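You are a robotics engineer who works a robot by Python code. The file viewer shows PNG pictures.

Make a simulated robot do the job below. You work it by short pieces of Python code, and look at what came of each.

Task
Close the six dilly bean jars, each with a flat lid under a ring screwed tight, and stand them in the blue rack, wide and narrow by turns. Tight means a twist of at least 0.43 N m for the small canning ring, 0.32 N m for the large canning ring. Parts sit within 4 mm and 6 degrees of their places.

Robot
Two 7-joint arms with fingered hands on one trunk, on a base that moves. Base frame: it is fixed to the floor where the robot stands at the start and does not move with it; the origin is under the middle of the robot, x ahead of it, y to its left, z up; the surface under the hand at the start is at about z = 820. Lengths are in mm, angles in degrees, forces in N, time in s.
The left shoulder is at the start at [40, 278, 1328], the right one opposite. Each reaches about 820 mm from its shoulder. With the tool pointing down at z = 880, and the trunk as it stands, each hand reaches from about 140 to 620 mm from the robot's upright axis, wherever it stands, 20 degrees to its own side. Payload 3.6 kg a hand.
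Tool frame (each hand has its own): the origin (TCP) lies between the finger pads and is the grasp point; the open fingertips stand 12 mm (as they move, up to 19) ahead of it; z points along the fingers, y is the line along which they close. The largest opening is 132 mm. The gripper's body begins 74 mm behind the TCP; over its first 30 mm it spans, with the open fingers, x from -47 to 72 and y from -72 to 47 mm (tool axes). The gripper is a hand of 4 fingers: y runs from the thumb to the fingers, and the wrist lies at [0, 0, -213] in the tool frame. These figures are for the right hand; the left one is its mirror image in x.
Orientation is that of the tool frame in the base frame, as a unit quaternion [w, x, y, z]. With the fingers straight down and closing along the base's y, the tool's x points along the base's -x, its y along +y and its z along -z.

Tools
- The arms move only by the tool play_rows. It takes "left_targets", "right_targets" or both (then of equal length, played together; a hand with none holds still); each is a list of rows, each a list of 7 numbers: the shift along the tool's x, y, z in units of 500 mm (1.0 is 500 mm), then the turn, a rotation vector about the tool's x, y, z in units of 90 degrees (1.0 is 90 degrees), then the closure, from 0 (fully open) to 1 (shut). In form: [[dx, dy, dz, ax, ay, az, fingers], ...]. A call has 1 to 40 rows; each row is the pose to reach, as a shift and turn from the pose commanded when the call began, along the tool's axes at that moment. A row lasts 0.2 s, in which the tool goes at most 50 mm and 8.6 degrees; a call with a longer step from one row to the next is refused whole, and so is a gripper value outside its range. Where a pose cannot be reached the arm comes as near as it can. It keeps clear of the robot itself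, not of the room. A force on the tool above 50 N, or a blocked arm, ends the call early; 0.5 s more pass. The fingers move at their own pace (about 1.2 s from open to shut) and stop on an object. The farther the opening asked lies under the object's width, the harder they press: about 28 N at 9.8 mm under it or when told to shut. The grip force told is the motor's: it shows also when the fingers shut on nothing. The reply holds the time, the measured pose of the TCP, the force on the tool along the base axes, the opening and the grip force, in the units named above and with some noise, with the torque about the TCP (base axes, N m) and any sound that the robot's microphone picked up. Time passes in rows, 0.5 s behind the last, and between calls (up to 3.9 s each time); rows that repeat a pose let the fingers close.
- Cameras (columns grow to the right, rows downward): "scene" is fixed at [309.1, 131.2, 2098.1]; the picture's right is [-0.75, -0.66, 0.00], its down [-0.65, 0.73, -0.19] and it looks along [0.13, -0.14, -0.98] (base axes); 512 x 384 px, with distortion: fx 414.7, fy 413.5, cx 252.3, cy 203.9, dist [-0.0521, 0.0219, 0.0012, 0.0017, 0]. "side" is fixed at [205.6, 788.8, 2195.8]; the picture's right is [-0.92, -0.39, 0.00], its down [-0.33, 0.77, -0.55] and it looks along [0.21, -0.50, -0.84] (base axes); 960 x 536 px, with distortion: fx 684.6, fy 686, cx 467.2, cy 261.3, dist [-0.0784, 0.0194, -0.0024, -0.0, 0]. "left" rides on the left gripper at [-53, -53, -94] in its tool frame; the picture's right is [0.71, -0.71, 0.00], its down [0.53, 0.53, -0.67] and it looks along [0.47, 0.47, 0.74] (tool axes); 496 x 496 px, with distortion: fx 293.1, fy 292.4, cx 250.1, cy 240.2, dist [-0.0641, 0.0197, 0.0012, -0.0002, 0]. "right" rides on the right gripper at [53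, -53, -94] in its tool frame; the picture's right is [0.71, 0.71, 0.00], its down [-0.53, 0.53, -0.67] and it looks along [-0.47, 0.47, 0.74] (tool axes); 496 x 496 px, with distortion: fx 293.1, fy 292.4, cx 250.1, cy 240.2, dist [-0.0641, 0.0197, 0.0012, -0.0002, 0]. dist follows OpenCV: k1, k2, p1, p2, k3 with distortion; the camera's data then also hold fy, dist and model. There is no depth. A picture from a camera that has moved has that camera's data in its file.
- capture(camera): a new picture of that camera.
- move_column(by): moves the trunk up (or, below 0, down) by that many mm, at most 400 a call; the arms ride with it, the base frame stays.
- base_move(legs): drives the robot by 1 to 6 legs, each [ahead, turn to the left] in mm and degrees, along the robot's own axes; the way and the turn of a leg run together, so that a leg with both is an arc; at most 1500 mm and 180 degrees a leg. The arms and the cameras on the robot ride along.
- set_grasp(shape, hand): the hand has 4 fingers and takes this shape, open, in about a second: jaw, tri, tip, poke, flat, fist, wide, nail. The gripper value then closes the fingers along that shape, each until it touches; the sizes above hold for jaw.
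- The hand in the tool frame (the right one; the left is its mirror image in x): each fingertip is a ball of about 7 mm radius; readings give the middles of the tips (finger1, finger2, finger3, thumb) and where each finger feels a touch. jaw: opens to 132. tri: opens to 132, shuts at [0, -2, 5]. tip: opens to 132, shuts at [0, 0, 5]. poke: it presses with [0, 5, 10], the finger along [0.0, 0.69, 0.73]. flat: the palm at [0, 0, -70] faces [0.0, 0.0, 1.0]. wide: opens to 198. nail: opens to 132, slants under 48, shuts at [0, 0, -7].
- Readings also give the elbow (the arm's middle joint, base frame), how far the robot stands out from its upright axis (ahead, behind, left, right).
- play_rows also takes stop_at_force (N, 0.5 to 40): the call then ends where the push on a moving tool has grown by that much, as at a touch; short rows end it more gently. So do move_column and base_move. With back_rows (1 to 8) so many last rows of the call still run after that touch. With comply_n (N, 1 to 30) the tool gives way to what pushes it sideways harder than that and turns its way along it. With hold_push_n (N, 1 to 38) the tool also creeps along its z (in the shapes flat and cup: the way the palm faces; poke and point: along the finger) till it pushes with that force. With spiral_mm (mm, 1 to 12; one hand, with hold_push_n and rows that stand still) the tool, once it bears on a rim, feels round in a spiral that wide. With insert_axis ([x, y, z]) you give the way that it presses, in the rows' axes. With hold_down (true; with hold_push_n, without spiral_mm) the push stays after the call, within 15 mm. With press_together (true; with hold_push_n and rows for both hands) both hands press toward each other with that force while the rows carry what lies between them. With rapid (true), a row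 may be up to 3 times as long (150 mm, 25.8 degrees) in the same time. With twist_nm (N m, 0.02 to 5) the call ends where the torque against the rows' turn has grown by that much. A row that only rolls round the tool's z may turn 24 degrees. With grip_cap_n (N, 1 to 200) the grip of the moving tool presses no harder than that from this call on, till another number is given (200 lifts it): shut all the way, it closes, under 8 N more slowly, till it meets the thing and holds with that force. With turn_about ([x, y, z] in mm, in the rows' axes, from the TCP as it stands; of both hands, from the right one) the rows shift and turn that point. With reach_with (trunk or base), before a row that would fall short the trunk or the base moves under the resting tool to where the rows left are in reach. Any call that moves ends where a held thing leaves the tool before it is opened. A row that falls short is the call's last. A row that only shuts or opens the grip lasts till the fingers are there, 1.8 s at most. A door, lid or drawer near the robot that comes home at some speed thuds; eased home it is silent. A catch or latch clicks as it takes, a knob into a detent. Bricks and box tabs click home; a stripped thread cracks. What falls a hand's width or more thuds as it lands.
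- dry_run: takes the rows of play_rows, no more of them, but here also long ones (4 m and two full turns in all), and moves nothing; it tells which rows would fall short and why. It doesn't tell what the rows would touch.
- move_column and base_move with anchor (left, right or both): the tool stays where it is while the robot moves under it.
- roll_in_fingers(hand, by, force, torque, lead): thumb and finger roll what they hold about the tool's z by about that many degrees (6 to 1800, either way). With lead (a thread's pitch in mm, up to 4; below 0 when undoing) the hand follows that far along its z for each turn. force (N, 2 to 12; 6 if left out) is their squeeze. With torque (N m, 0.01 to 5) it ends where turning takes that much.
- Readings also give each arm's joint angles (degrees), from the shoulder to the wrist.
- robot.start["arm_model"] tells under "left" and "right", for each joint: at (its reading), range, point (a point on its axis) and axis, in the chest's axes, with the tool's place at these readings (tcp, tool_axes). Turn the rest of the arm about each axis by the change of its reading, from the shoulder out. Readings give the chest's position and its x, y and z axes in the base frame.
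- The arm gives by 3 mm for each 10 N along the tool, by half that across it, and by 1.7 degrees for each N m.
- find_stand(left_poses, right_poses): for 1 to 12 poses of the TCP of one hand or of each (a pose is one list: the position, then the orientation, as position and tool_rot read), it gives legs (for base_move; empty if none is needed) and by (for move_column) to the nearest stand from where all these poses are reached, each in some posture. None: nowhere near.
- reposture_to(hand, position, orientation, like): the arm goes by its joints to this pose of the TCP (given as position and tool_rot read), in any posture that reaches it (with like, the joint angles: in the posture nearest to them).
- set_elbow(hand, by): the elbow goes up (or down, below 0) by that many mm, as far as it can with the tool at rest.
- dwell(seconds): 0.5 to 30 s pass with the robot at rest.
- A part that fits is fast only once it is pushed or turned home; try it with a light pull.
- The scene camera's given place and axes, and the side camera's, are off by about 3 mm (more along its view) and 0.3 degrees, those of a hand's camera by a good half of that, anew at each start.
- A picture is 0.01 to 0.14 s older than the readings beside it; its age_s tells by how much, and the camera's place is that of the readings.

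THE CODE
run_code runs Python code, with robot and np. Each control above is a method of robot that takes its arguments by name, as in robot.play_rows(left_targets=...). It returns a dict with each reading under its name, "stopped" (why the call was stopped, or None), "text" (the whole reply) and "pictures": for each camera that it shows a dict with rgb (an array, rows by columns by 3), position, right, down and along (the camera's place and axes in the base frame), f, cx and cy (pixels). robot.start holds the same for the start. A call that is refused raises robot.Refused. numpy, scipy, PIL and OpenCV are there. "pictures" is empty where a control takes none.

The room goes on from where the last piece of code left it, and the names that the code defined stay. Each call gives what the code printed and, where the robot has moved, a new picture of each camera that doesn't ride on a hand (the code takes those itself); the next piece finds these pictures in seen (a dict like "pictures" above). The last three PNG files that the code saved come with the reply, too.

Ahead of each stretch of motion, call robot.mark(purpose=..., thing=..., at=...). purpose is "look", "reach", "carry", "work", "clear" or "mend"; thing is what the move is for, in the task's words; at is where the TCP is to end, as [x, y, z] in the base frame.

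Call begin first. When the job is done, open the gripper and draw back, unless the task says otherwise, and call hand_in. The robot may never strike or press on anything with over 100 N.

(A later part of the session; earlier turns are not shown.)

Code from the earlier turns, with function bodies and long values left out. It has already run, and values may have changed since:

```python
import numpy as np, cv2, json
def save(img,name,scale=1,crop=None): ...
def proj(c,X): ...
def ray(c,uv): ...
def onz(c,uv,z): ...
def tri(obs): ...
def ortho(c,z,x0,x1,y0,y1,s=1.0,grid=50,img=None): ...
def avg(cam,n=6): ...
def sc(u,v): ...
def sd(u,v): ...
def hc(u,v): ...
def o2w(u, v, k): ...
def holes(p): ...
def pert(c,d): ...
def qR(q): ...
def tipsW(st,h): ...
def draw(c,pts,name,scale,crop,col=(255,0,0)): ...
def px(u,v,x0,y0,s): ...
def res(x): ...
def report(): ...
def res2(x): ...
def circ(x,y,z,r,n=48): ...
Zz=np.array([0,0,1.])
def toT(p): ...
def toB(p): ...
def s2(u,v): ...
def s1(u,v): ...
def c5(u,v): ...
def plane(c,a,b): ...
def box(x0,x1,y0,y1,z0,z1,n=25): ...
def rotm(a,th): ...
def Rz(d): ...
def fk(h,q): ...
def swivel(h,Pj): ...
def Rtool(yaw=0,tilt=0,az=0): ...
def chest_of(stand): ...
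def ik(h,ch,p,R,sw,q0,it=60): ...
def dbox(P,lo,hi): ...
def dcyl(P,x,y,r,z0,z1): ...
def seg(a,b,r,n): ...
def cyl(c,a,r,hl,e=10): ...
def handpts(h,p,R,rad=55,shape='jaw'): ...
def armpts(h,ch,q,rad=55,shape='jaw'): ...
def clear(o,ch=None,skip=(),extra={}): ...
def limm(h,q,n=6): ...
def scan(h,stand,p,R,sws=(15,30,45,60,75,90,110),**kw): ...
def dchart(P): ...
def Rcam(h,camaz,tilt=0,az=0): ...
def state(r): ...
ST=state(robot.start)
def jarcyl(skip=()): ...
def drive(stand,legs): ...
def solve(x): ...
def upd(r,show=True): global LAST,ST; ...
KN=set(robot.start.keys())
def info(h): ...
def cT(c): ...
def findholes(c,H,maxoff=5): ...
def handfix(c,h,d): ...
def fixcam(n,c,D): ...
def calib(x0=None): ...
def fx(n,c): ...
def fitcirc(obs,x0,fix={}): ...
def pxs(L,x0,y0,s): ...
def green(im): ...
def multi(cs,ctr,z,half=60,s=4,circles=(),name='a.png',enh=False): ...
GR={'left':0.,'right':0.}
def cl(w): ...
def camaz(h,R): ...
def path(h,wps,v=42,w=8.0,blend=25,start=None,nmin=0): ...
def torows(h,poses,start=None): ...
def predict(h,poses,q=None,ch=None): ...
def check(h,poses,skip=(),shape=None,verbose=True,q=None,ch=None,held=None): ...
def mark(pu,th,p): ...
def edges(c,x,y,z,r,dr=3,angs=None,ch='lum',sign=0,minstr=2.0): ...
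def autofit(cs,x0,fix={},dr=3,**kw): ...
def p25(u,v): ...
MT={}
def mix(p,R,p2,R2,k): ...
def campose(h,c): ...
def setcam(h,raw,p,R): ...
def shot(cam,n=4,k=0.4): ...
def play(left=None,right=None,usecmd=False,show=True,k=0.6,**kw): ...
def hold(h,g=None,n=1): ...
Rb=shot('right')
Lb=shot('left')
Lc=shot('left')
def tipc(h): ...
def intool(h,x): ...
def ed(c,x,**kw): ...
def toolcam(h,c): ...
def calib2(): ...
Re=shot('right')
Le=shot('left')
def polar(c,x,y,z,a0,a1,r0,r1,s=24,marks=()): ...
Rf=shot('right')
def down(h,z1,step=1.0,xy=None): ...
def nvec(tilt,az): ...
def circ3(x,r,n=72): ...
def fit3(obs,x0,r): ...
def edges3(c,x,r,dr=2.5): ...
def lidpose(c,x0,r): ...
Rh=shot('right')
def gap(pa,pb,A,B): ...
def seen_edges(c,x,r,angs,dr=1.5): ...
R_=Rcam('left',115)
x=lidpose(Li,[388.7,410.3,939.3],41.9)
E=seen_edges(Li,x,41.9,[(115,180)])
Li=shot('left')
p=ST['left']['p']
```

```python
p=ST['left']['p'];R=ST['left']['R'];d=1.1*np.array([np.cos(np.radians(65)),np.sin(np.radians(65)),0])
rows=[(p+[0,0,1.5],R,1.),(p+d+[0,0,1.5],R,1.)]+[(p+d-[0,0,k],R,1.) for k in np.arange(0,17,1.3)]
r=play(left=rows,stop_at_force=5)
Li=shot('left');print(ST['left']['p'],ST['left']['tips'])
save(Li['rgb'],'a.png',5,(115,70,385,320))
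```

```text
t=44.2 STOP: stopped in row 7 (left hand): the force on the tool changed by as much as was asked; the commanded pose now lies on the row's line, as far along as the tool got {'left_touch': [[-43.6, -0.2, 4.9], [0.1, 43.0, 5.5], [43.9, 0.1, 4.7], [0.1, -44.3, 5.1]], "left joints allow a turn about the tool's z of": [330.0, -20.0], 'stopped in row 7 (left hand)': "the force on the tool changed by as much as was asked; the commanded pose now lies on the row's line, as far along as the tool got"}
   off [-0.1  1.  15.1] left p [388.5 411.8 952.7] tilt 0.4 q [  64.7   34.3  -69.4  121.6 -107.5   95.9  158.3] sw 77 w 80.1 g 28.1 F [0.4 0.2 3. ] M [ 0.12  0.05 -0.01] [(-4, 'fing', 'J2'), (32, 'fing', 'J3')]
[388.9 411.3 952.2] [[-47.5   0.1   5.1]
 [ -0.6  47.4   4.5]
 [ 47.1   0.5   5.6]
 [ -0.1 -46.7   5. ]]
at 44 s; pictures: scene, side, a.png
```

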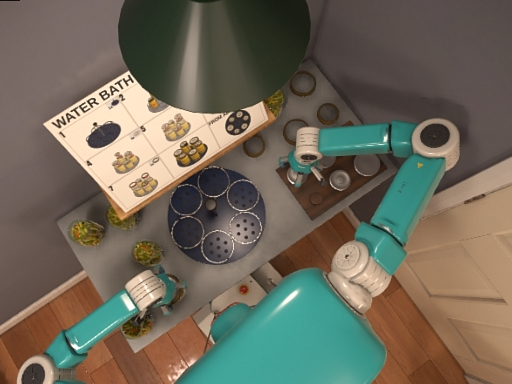

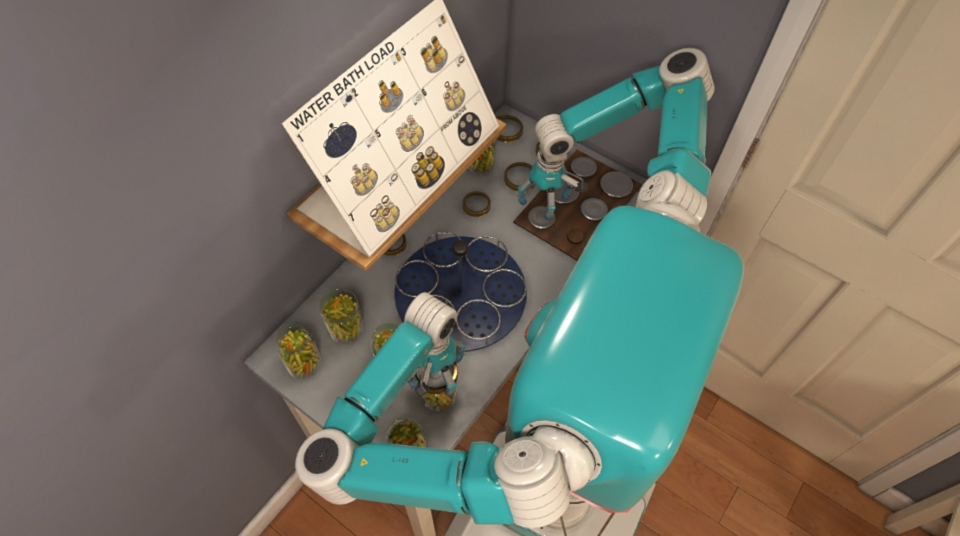

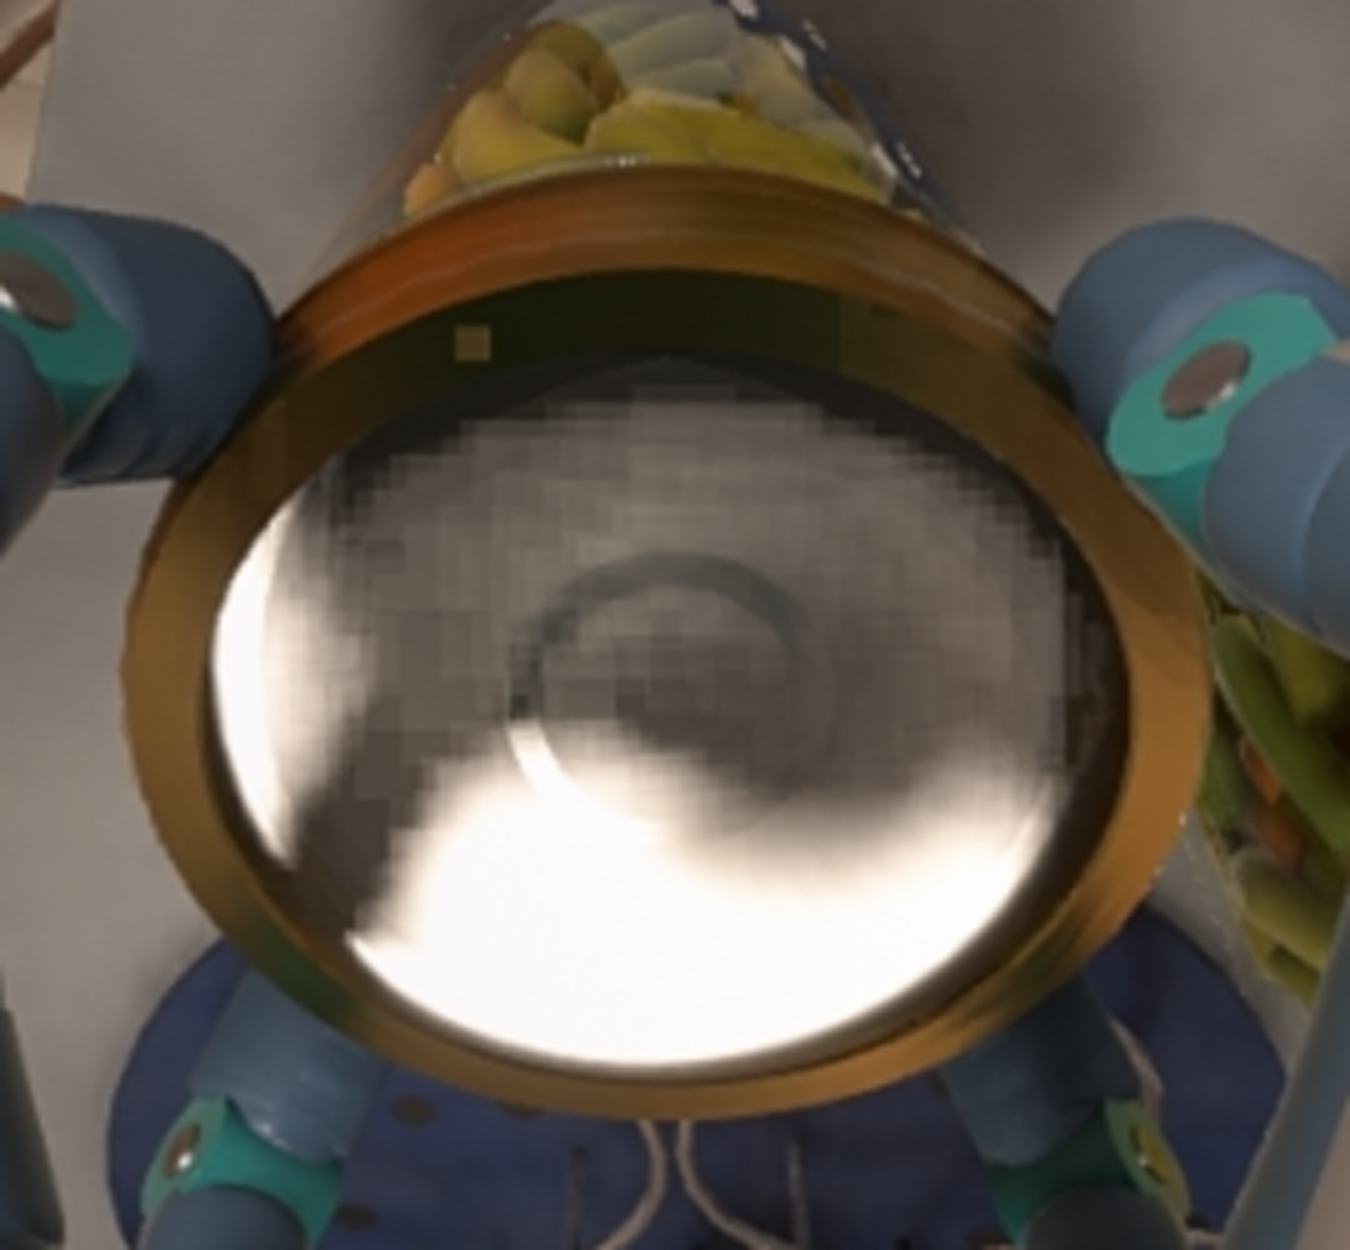

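```python
p=ST['left']['p']
# button size on the flat lid
for c,x0 in((Rh,[388,411.7,939.5]),(Re,[383.4,409.8,985.5]),(Rf,[387.9,410.6,944.6])):
    print([autofit([c],[*x0,r_0],{2:x0[2]},dr=1.2,sign=sg,minstr=.8) for r_0,sg in((11.3,-1),(14,1))])
btn=pxs([(670,551),(580,575),(520,640),(506,700),(530,775),(760,572),(820,640),(835,700),(790,800),(720,840)],115,70,5)
for az in(115,):
    print(fit3([(Li,btn)],[388,411,942,10,az],14.0))
draw(Li,np.vstack([circ(*p[:2],p[2]+3.4,35.6),circ(*p[:2],p[2]+3.4,43),circ(*p[:2],p[2]-15,45),circ(*p[:2],939.5,14)]),'a.png',5,(115,70,385,320))
Si=shot('side');save(Si['rgb'],'b.png',12,(395,330,485,425))
```

```text
[(array([388.2, 411.9, 939.5,  11. ]), [49], 0.15), (array([387.9, 411.7, 939.5,  14. ]), [46], 0.0)]
[(array([383.6, 409.7, 985.5,  11.1]), [50], 0.1), (array([383.5, 409.7, 985.5,  14.1]), [58], 0.2)]
[(array([388.2, 410.4, 944.6,  11.1]), [55], 0.15), (array([388. , 410.3, 944.6,  14. ]), [58], 0.1)]
(array([389.1, 410.6, 944.4,  10.3, 111.1]), np.float64(0.24951300485925862))
at 44 s; pictures: a.png, b.png
```

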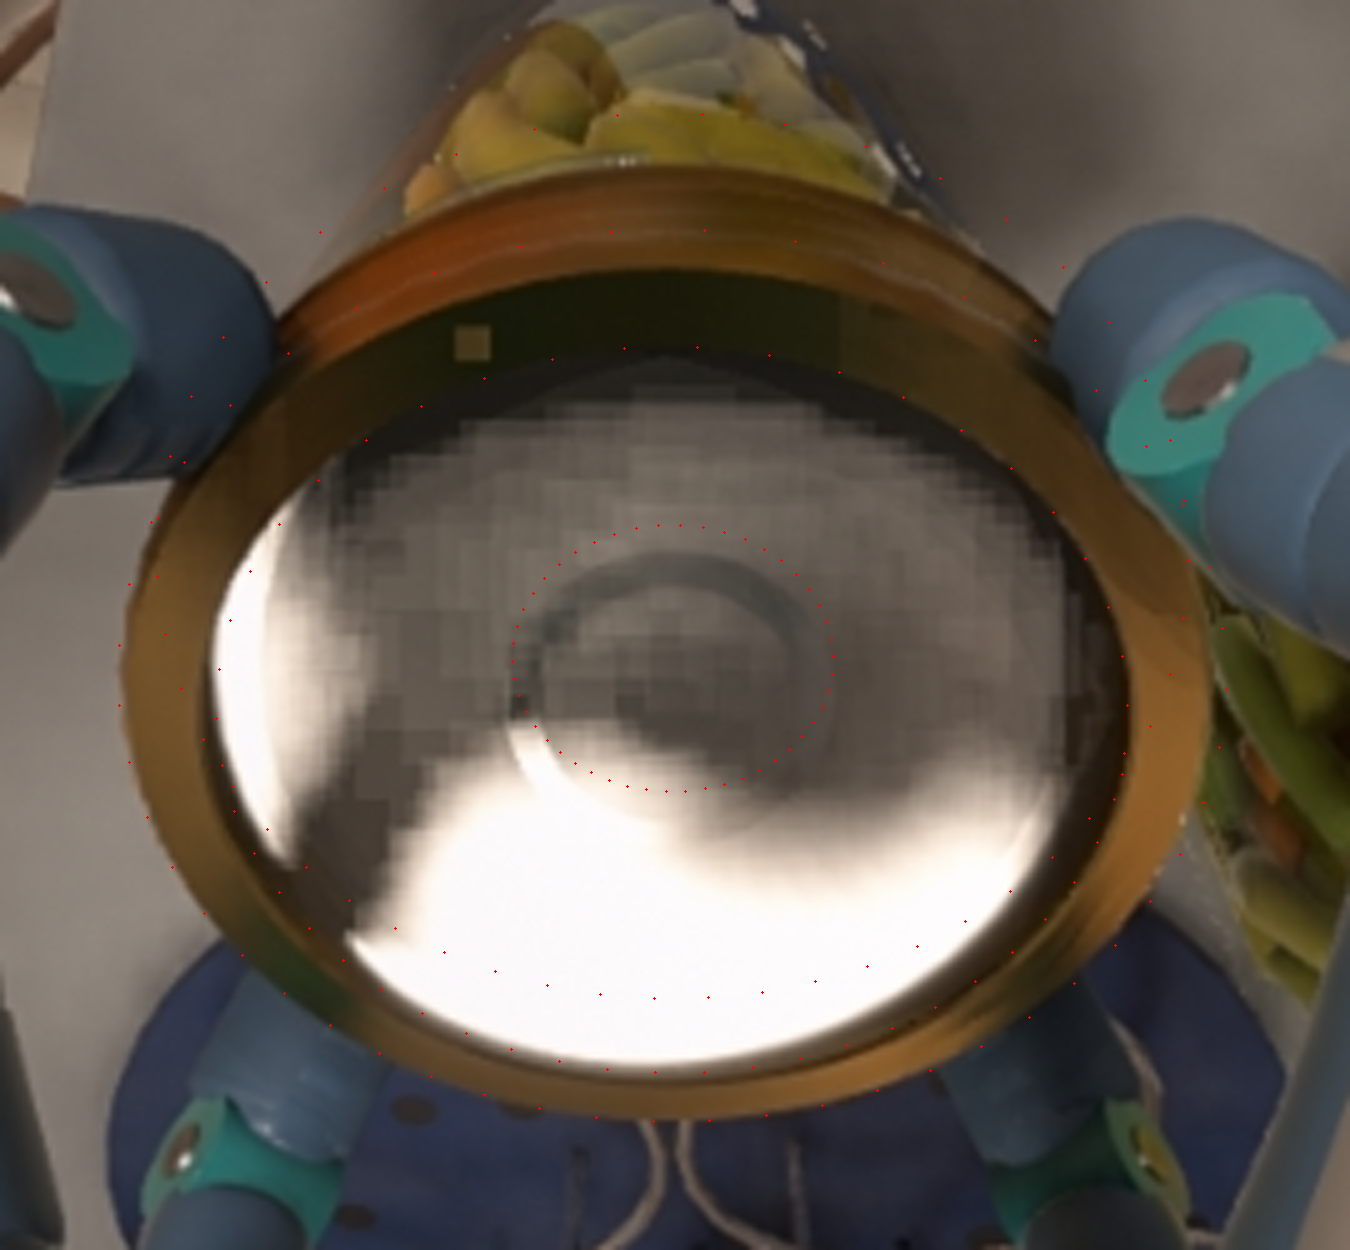

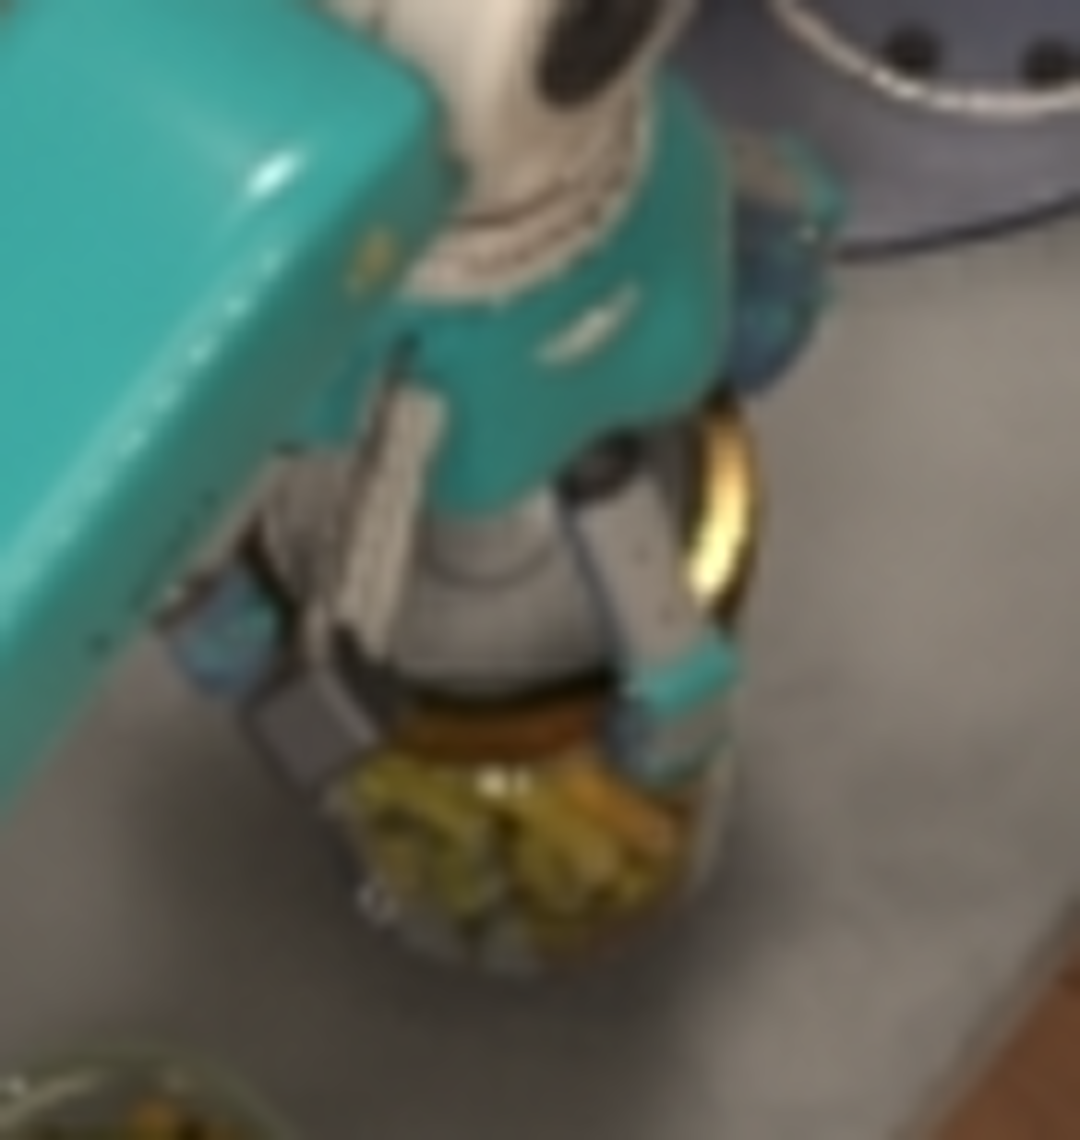

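```python
Lb2=fx('left',Lb['raw']);Lc2=fx('left',Lc['raw'])
Lt=fx('left',toolcam('left',Le))   # picture with the held ring, in the tool frame
def rel(c,h):
    "camera in a frame with origin at the TCP, z up, x toward the camera's side"
    u=MT[h][0]*[1,1,0];u=u/np.linalg.norm(u);M=np.stack([u,np.cross([0,0,-1.],u),[0,0,-1.]],1);c=fx(h,toolcam(h,c));e=dict(c)
    for k in('position','right','down','along'): e[k]=np.asarray(c[k])@M
    return e
Lr=rel(Le,'left');print(Lr['position'])
E=edges(Lr,0,0,3.4,35.6,dr=1.5,ch='rb',sign=1);x,e=fit3([(Lr,E)],[0,0,3.4,1,0],35.6);print('top inner',x,e,len(E))
En=edges(Lr,0,0,-13,43,dr=2,angs=np.arange(-36,37,3),ch='rb',sign=-1);Ef=edges(Lr,0,0,-13,42.5,dr=3,angs=np.arange(125,236,3),ch='rb',sign=1)
for z in(-11,-13,-15): print(z,'near outer',fitcirc([(Lr,En)],[0,0,z,43],{2:z})[0],'far inner',fitcirc([(Lr,Ef)],[0,0,z,43],{2:z})[0], 'centred radii',fitcirc([(Lr,En)],[0,0,z,43],{0:0,2:z})[0][3],fitcirc([(Lr,Ef)],[0,0,z,43],{0:0,2:z})[0][3])
xb=autofit([Lb2],[490.3,540.6,838.5,35.6],{2:838.5},ch='rb',sign=1)[0];xc=autofit([Lc2],[490.3,540.6,838.5,35.6],{3:35.6},ch='rb',sign=1)[0];print(xb,xc)
for c,x in((Lb2,xb),(Lc2,xc)):
    E=edges(c,*x[:2],x[2]-16,43.5,dr=2,angs=np.arange(60,121,3),ch='rb',sign=-1)
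    print([(H,round(fitcirc([(c,E)],[*x[:2],x[2]-H,43],{0:x[0],1:x[1],2:x[2]-H})[0][3],2)) for H in(14,16,18)])
    E=edges(c,*x[:2],x[2]-2,43,dr=2,angs=np.r_[-20:5:3,175:200:3],ch='rb',sign=-1);print('side',fitcirc([(c,E)],[*x[:2],x[2]-2,43],{0:x[0],1:x[1],2:x[2]-2})[0][3])
Rb2=fx('right',Rb['raw']);print('ring L2 top near/bottom near',[onz(Rb2,px(150,803,165,210,8),838.5)],[onz(Rb2,px(150,697,165,210,8),z) for z in(820,822,824)])
im=draw(Lr,np.vstack([onz(Lr,En,-13),onz(Lr,Ef,-13)]),'a.png',5,(115,70,385,320))
```

```text
[73.2 -0.1 93.7]
top inner [  0.3  -0.1   4.2   1.1 -74.1] 1.5278443191022784 57
-11 near outer [ -0.1   0.4 -11.   42.5] far inner [  0.8   0.9 -11.   42.2] centred radii 42.41898294788996 41.463918039829124
-13 near outer [ -1.5   0.4 -13.   43.4] far inner [ -0.6   0.9 -13.   43. ] centred radii 41.92290393811285 43.53587823531222
-15 near outer [ -2.9   0.4 -15.   44.2] far inner [ -2.    0.9 -15.   43.8] centred radii 41.42819026018753 45.59966569014419
[490.8 540.9 838.5  35.3] [489.8 540.9 838.9  35.6]
[(14, np.float64(42.74)), (16, np.float64(42.5)), (18, np.float64(42.25))]
side 43.788449916233844
[(14, np.float64(42.64)), (16, np.float64(42.16)), (18, np.float64(41.68))]
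side 42.99201750393689
ring L2 top near/bottom near [array([[ 543.9, -173.5,  838.5]])] [array([[ 546.4, -176.9,  820. ]]), array([[ 543.8, -176.2,  822. ]]), array([[ 541.2, -175.5,  824. ]])]
at 44 s; pictures: a.png
```

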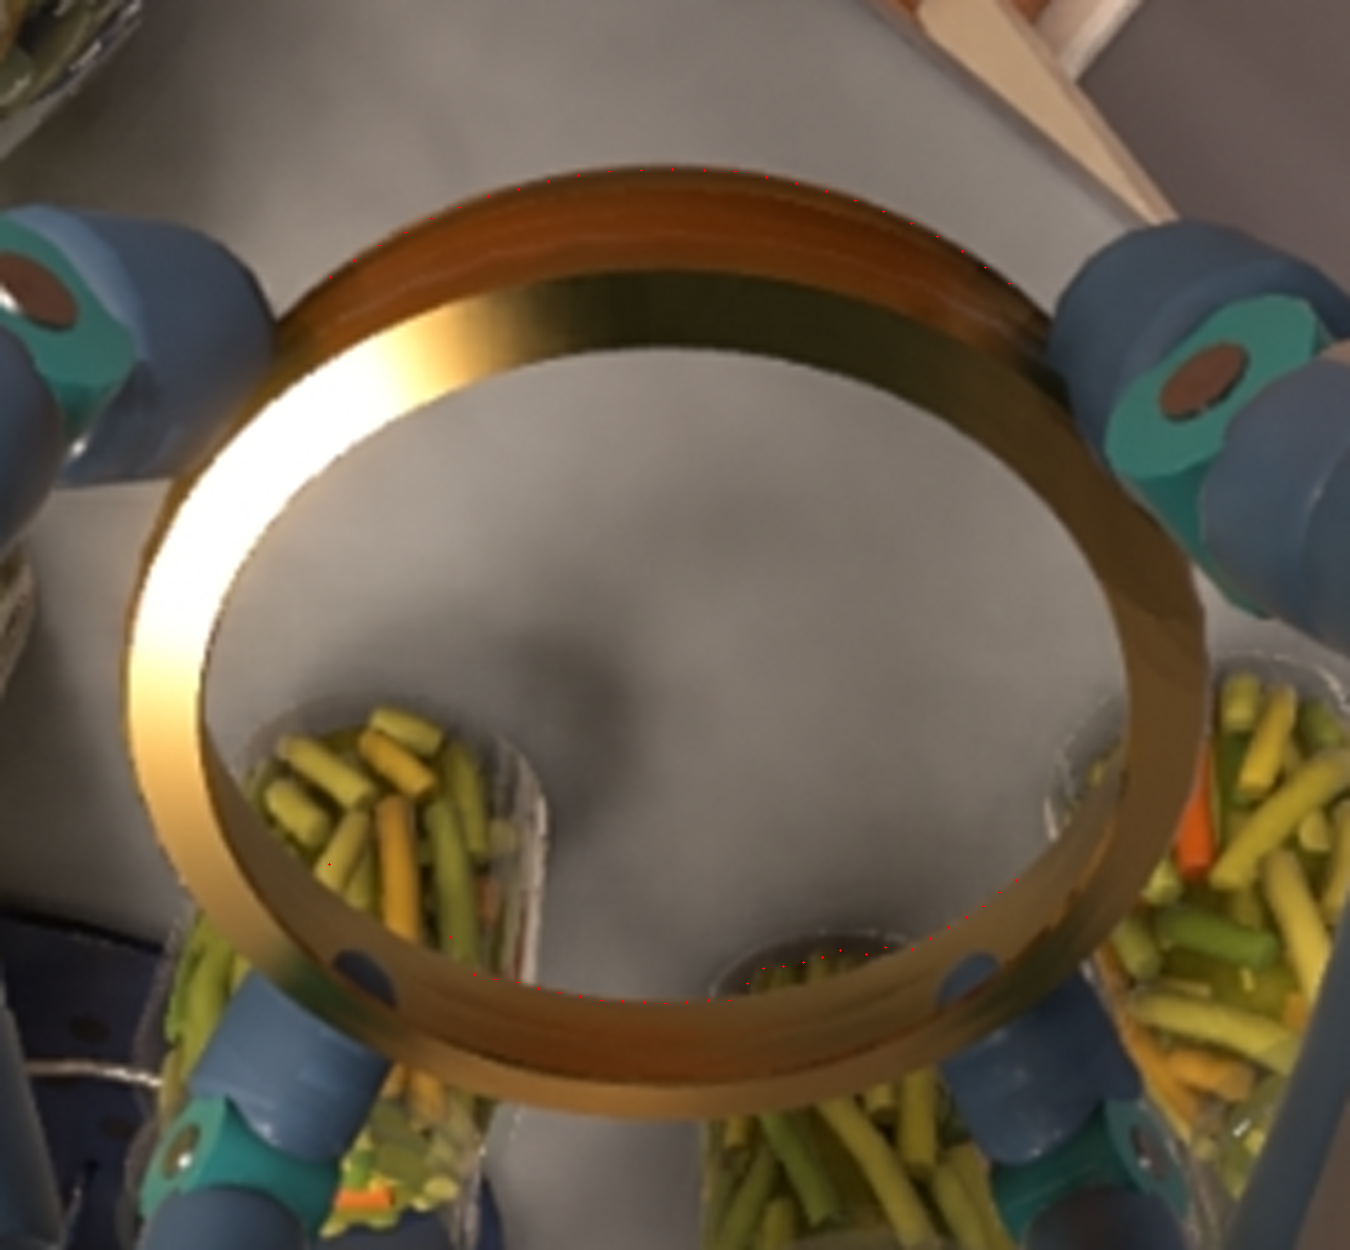

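```python
p=ST['left']['p'];R=Rcam('left',115)
mark('mend','large canning ring',p+[0,0,9])
r=play(left=[(p+[0,0,k],R,1.) for k in(2,4.5,7,9)])
Li=shot('left');p=ST['left']['p'];print(p)
print('button',[autofit([Li],[*p[:2],939.5,r_0],{2:939.5},dr=2.2,sign=sg,minstr=.8) for r_0,sg in((11.1,-1),(14,1))])
x=lidpose(Li,[388.7,410.3,939.3],41.9)
for an in([(115,180)],[(0,25)],[(0,25),(115,180)]):
    E=seen_edges(Li,x,41.9,an);print(an,fitcirc([(Li,E)],x,{2:939.3,3:41.9})[0])
print(fitcirc([(Li,E)],x,{3:41.9})[0])
draw(Li,circ(*p[:2],939.3,41.9),'a.png',5,(115,70,385,320))
save(polar(Li,*p[:2],939.3,60,170,36,50),'b.png',1.5)
```

```text
t=45.5   {'left_touch': [[-44.4, -0.4, 4.5], [0.0, 43.1, 5.1], [44.1, -0.3, 5.2], [0.0, -45.3, 4.6]], "left joints allow a turn about the tool's z of": [330.0, -20.0]}
   off [-0.3 -0.6 -0.8] left p [388.7 411.  960.7] tilt 0.1 q [  65.2   34.6  -68.7  122.5 -107.    96.2  158.6] sw 77 w 80.1 g 27.7 F [0.1 0.5 1. ] M [ 0.01 -0.02  0.01] [(-5, 'fing', 'J2'), (33, 'fing', 'J3')]
[388.2 410.8 960. ]
button [(array([388.4, 410.1, 939.5,  11. ]), [57], 0.3), (array([388.7, 410.2, 939.5,  13.9]), [53], 0.3)]
[(115, 180)] [388.7 410.6 939.3  41.9]
[(0, 25)] [388.8 408.7 939.3  41.9]
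[(0, 25), (115, 180)] [389.  410.2 939.3  41.9]
[389.7 408.4 937.1  41.9]
at 45 s; pictures: scene, side, a.png, b.png
```

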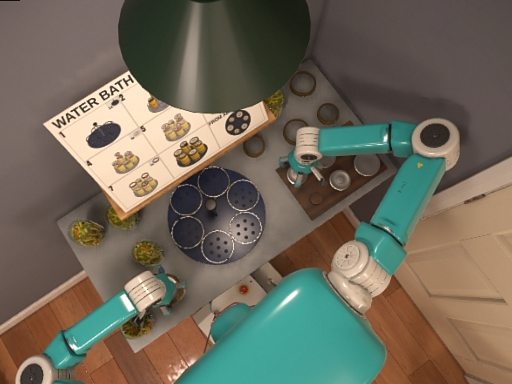

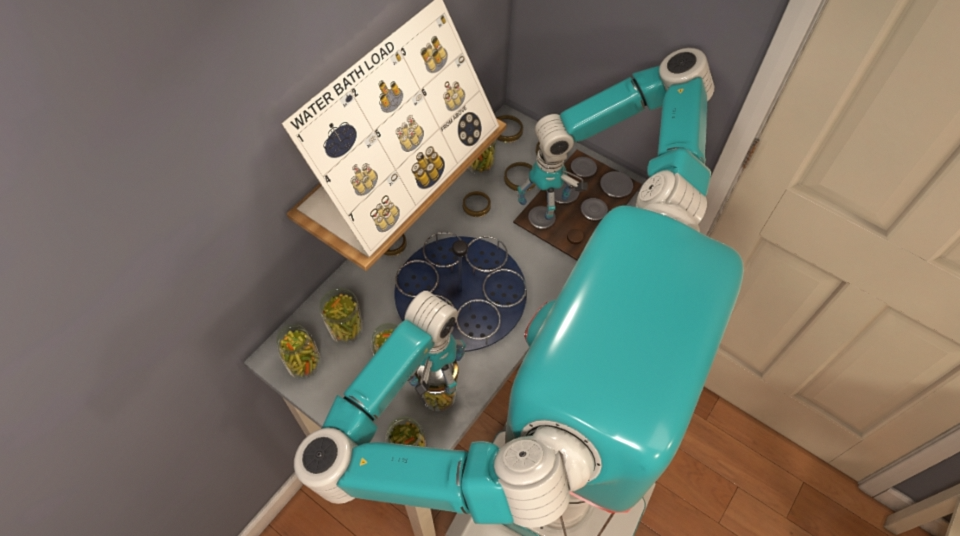

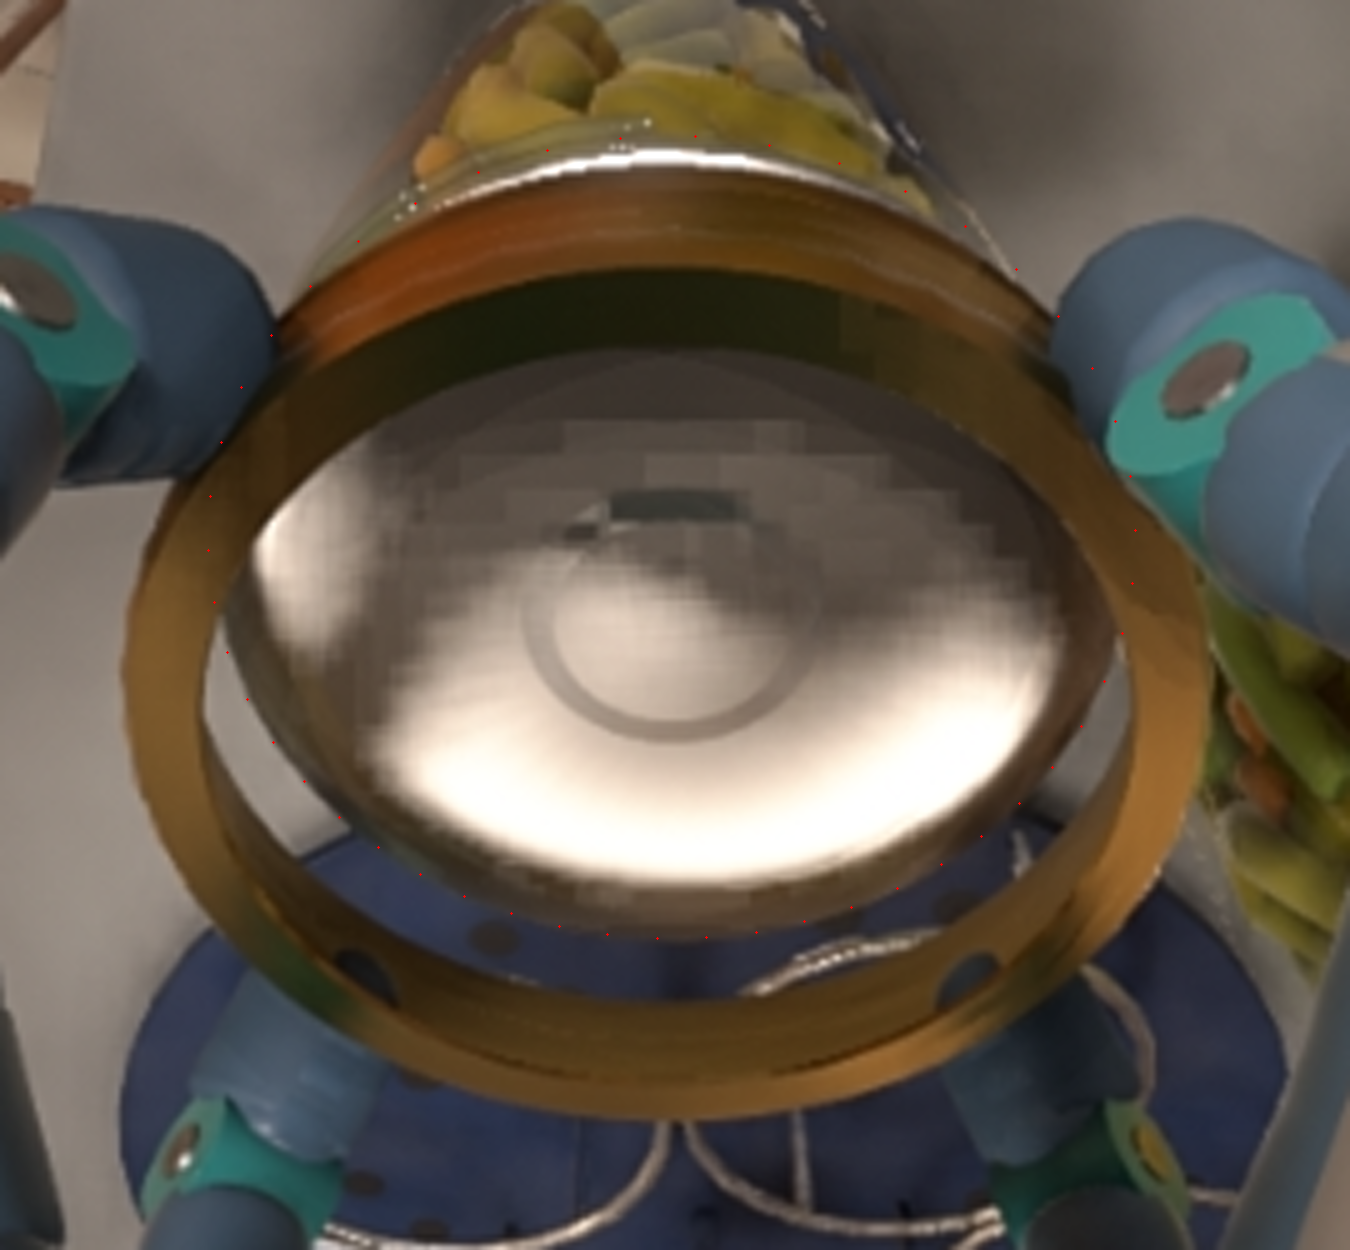

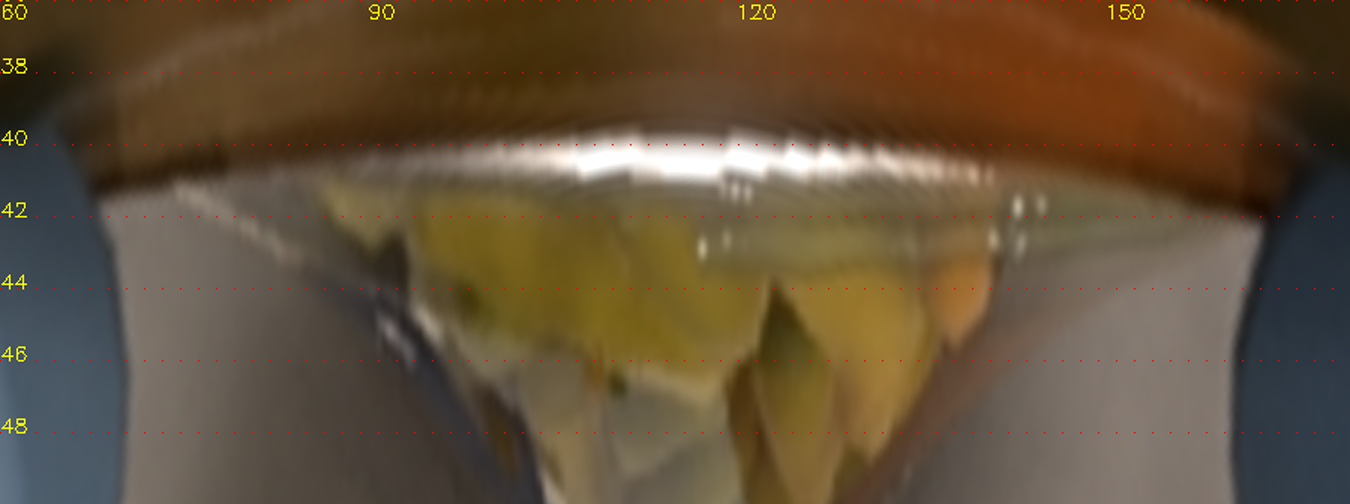

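```python
def hookrows(h,Lc,zc,R0_,az,rr=42.,al=5.,s=2.5,push=1.0,zend=-13,zb=12.):
    """Lc: where the TCP is when ring and lid are concentric; zc: TCP height at which the ring's lower edge meets the lid's top"""
    u=np.array([np.cos(np.radians(az)),np.sin(np.radians(az)),0]);ax=np.cross(Zz,u);B0=np.array([*Lc,zc-zb])
    def pose(d,dz,a):
        M=rotm(ax,np.radians(a));return (B0+d*u+[0,0,dz]+M@[0,0,zb],M@R0_,1.)
    low=1-rr*np.sin(np.radians(al))
    L=[pose(s*.6,5.5,al*.5),pose(s,4.5,al),pose(s,2.5,al),pose(s,1,al),pose(s*.3,1,al),pose(-push,1,al)]
    for a in(al*.7,al*.35,0): L.append(pose(-push,low+rr*np.sin(np.radians(a)),a))
    for dz in np.arange(low-1.2,zend,-1.2): L.append(pose(-push*.2,dz,0))
    return L
u=np.array([np.cos(np.radians(115)),np.sin(np.radians(115))]);Lc=np.array([388.7,410.4])+1.0*u
mark('carry','large canning ring',[*Lc,944])
r=play(left=hookrows('left',Lc,955.4,Rcam('left',115),115,zend=-17),stop_at_force=5)
Li=shot('left');p=ST['left']['p'];print(p)
print('button',[autofit([Li],[*p[:2],939.5,r_0],{2:939.5},dr=2.2,sign=sg,minstr=.8) for r_0,sg in((11.1,-1),(14,1))])
draw(Li,circ(*Lc,939.5,14),'a.png',5,(115,70,385,320))
```

```text
t=50.1 STOP: stopped in row 20 (left hand): the force on the tool changed by as much as was asked; the commanded pose now lies on the row's line, as far along as the tool got {'left_touch': [[-43.8, -0.2, 4.8], [0.7, 42.5, 4.9], [44.0, 0.2, 5.5], [-0.4, -43.7, 5.3]], "left joints allow a turn about the tool's z of": [330.0, -20.0], 'stopped in row 20 (left hand)': "the force on the tool changed by as much as was asked; the commanded pose now lies on the row's line, as far along as the tool got"}
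   off [1.4 0.3 5.5] left p [389.8 411.4 945. ] tilt 0.3 q [  63.6   34.1  -70.3  121.3 -109.5   95.2  157.9] sw 77 w 80.0 g 27.7 F [ 0.5 -1.7  2.3] M [0.08 0.04 0.01] [(-5, 'fing', 'J2'), (32, 'fing', 'J3')]
[389.4 411.1 944.8]
button [(array([390.4, 408.4, 939.5,  10.9]), [43], 0.6), (array([389. , 409.2, 939.5,  13.1]), [41], 0.85)]
at 50 s; pictures: scene, side, a.png
```

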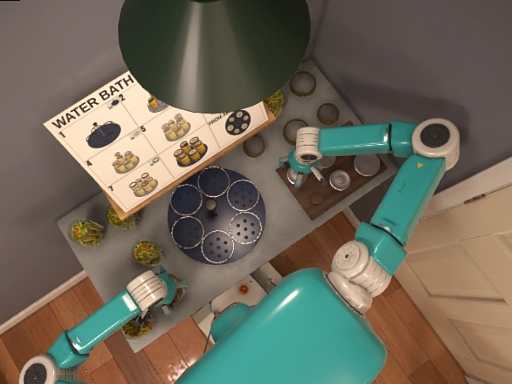

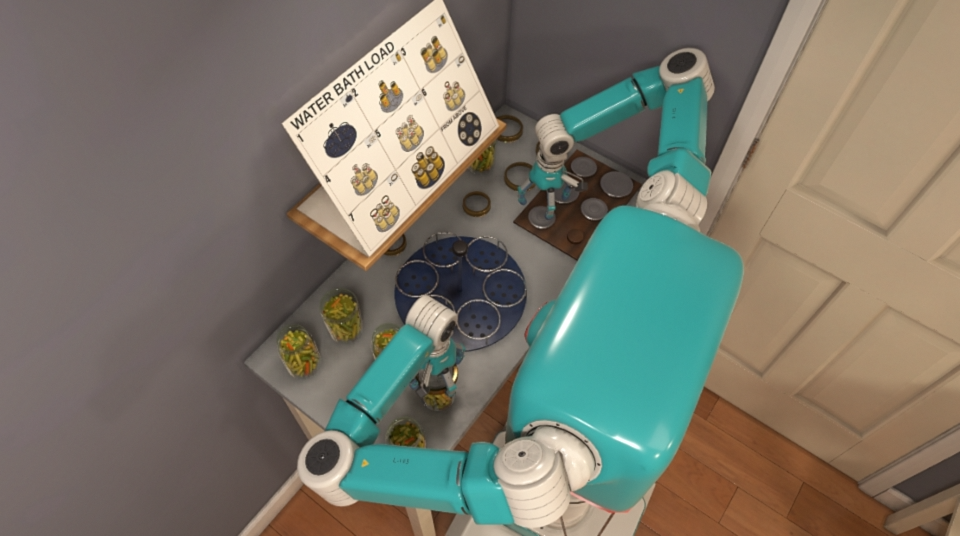

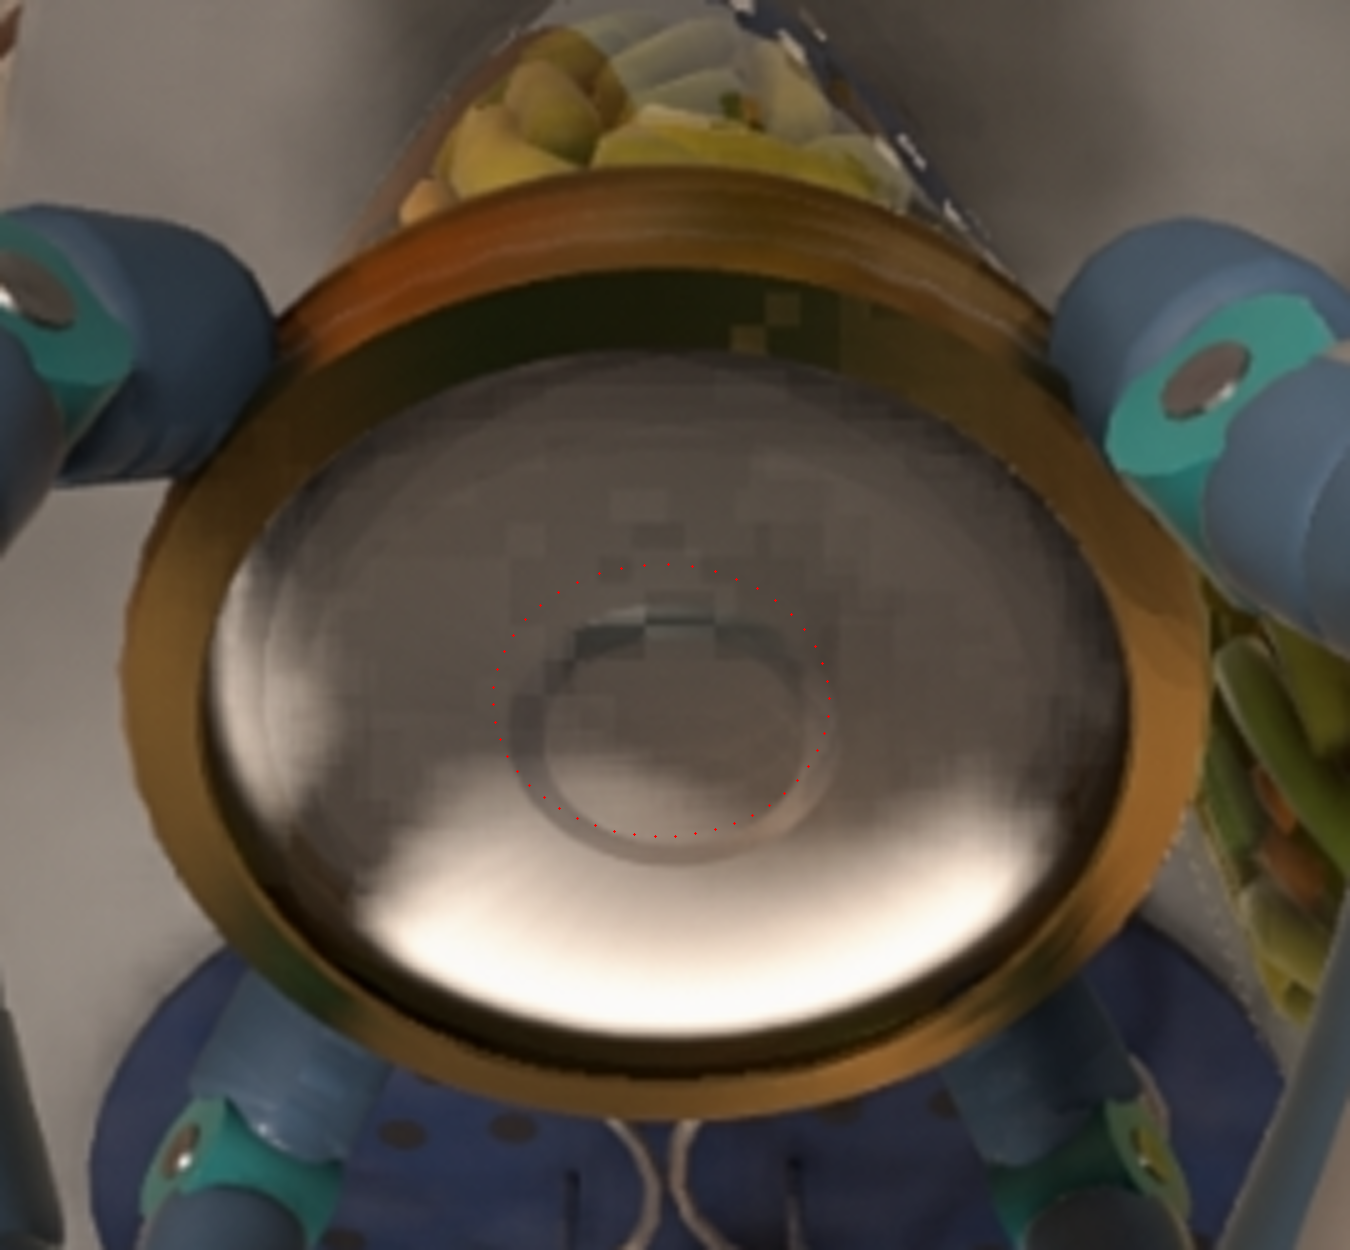

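```python
def roll(h,angs,g=1.0,**kw):
    before=ST;rows=[[0,0,0,0,0,float(a)/90,g] for a in angs]
    r=upd(robot.play_rows(**{h+'_targets':rows},**kw),False);GR[h]=g
    d=(camaz(h,before[h]['R'])-camaz(h,ST[h]['R']));d=(d-angs[-1]+180)%360-180+angs[-1] if not r['stopped'] else d%360
    print('t=%.1f'%r['clock'],r['stopped'],'| turned %.1f'%d,{k:v for k,v in r.items() if k not in KN and 'touch' not in k and 'stopped' not in k and 'allow' not in k});info(h)
    for o in('left','right'):
        if o!=h and np.linalg.norm(before[o]['p']-ST[o]['p'])<4: ST[o]['p'],ST[o]['R']=mix(before[o]['p'],before[o]['R'],ST[o]['p'],ST[o]['R'],.3)
    return r
S_before=shot('side')
mark('work','large canning ring',[389,411,940])
r=roll('left',np.arange(12,301,12),hold_push_n=15,twist_nm=0.2)
Li=shot('left');Si=shot('side');print(ST['left']['p'])
save(Li['rgb'],'a.png',5,(115,70,385,320))
save(np.hstack([S_before['rgb'][330:425,395:485],Si['rgb'][330:425,395:485]]),'b.png',8)
```

```text
t=55.3 stopped in row 24 (left hand): the torque grew by the amount asked; the commanded pose is now the measured one | turned 268.0 {}
left p [388.3 410.2 938.9] tilt 0.2 q [  83.9   37.3  -91.7  121.1 -100.5   72.9 -104.5] sw 101 w 80.2 g 27.9 F [0.2 0.  3.9] M [ 0.03  0.1  -0.05] [(-5, 'fing', 'J2'), (32, 'fing', 'J3')]
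[388.8 410.3 938.8]
at 55 s; pictures: scene, side, a.png, b.png
```

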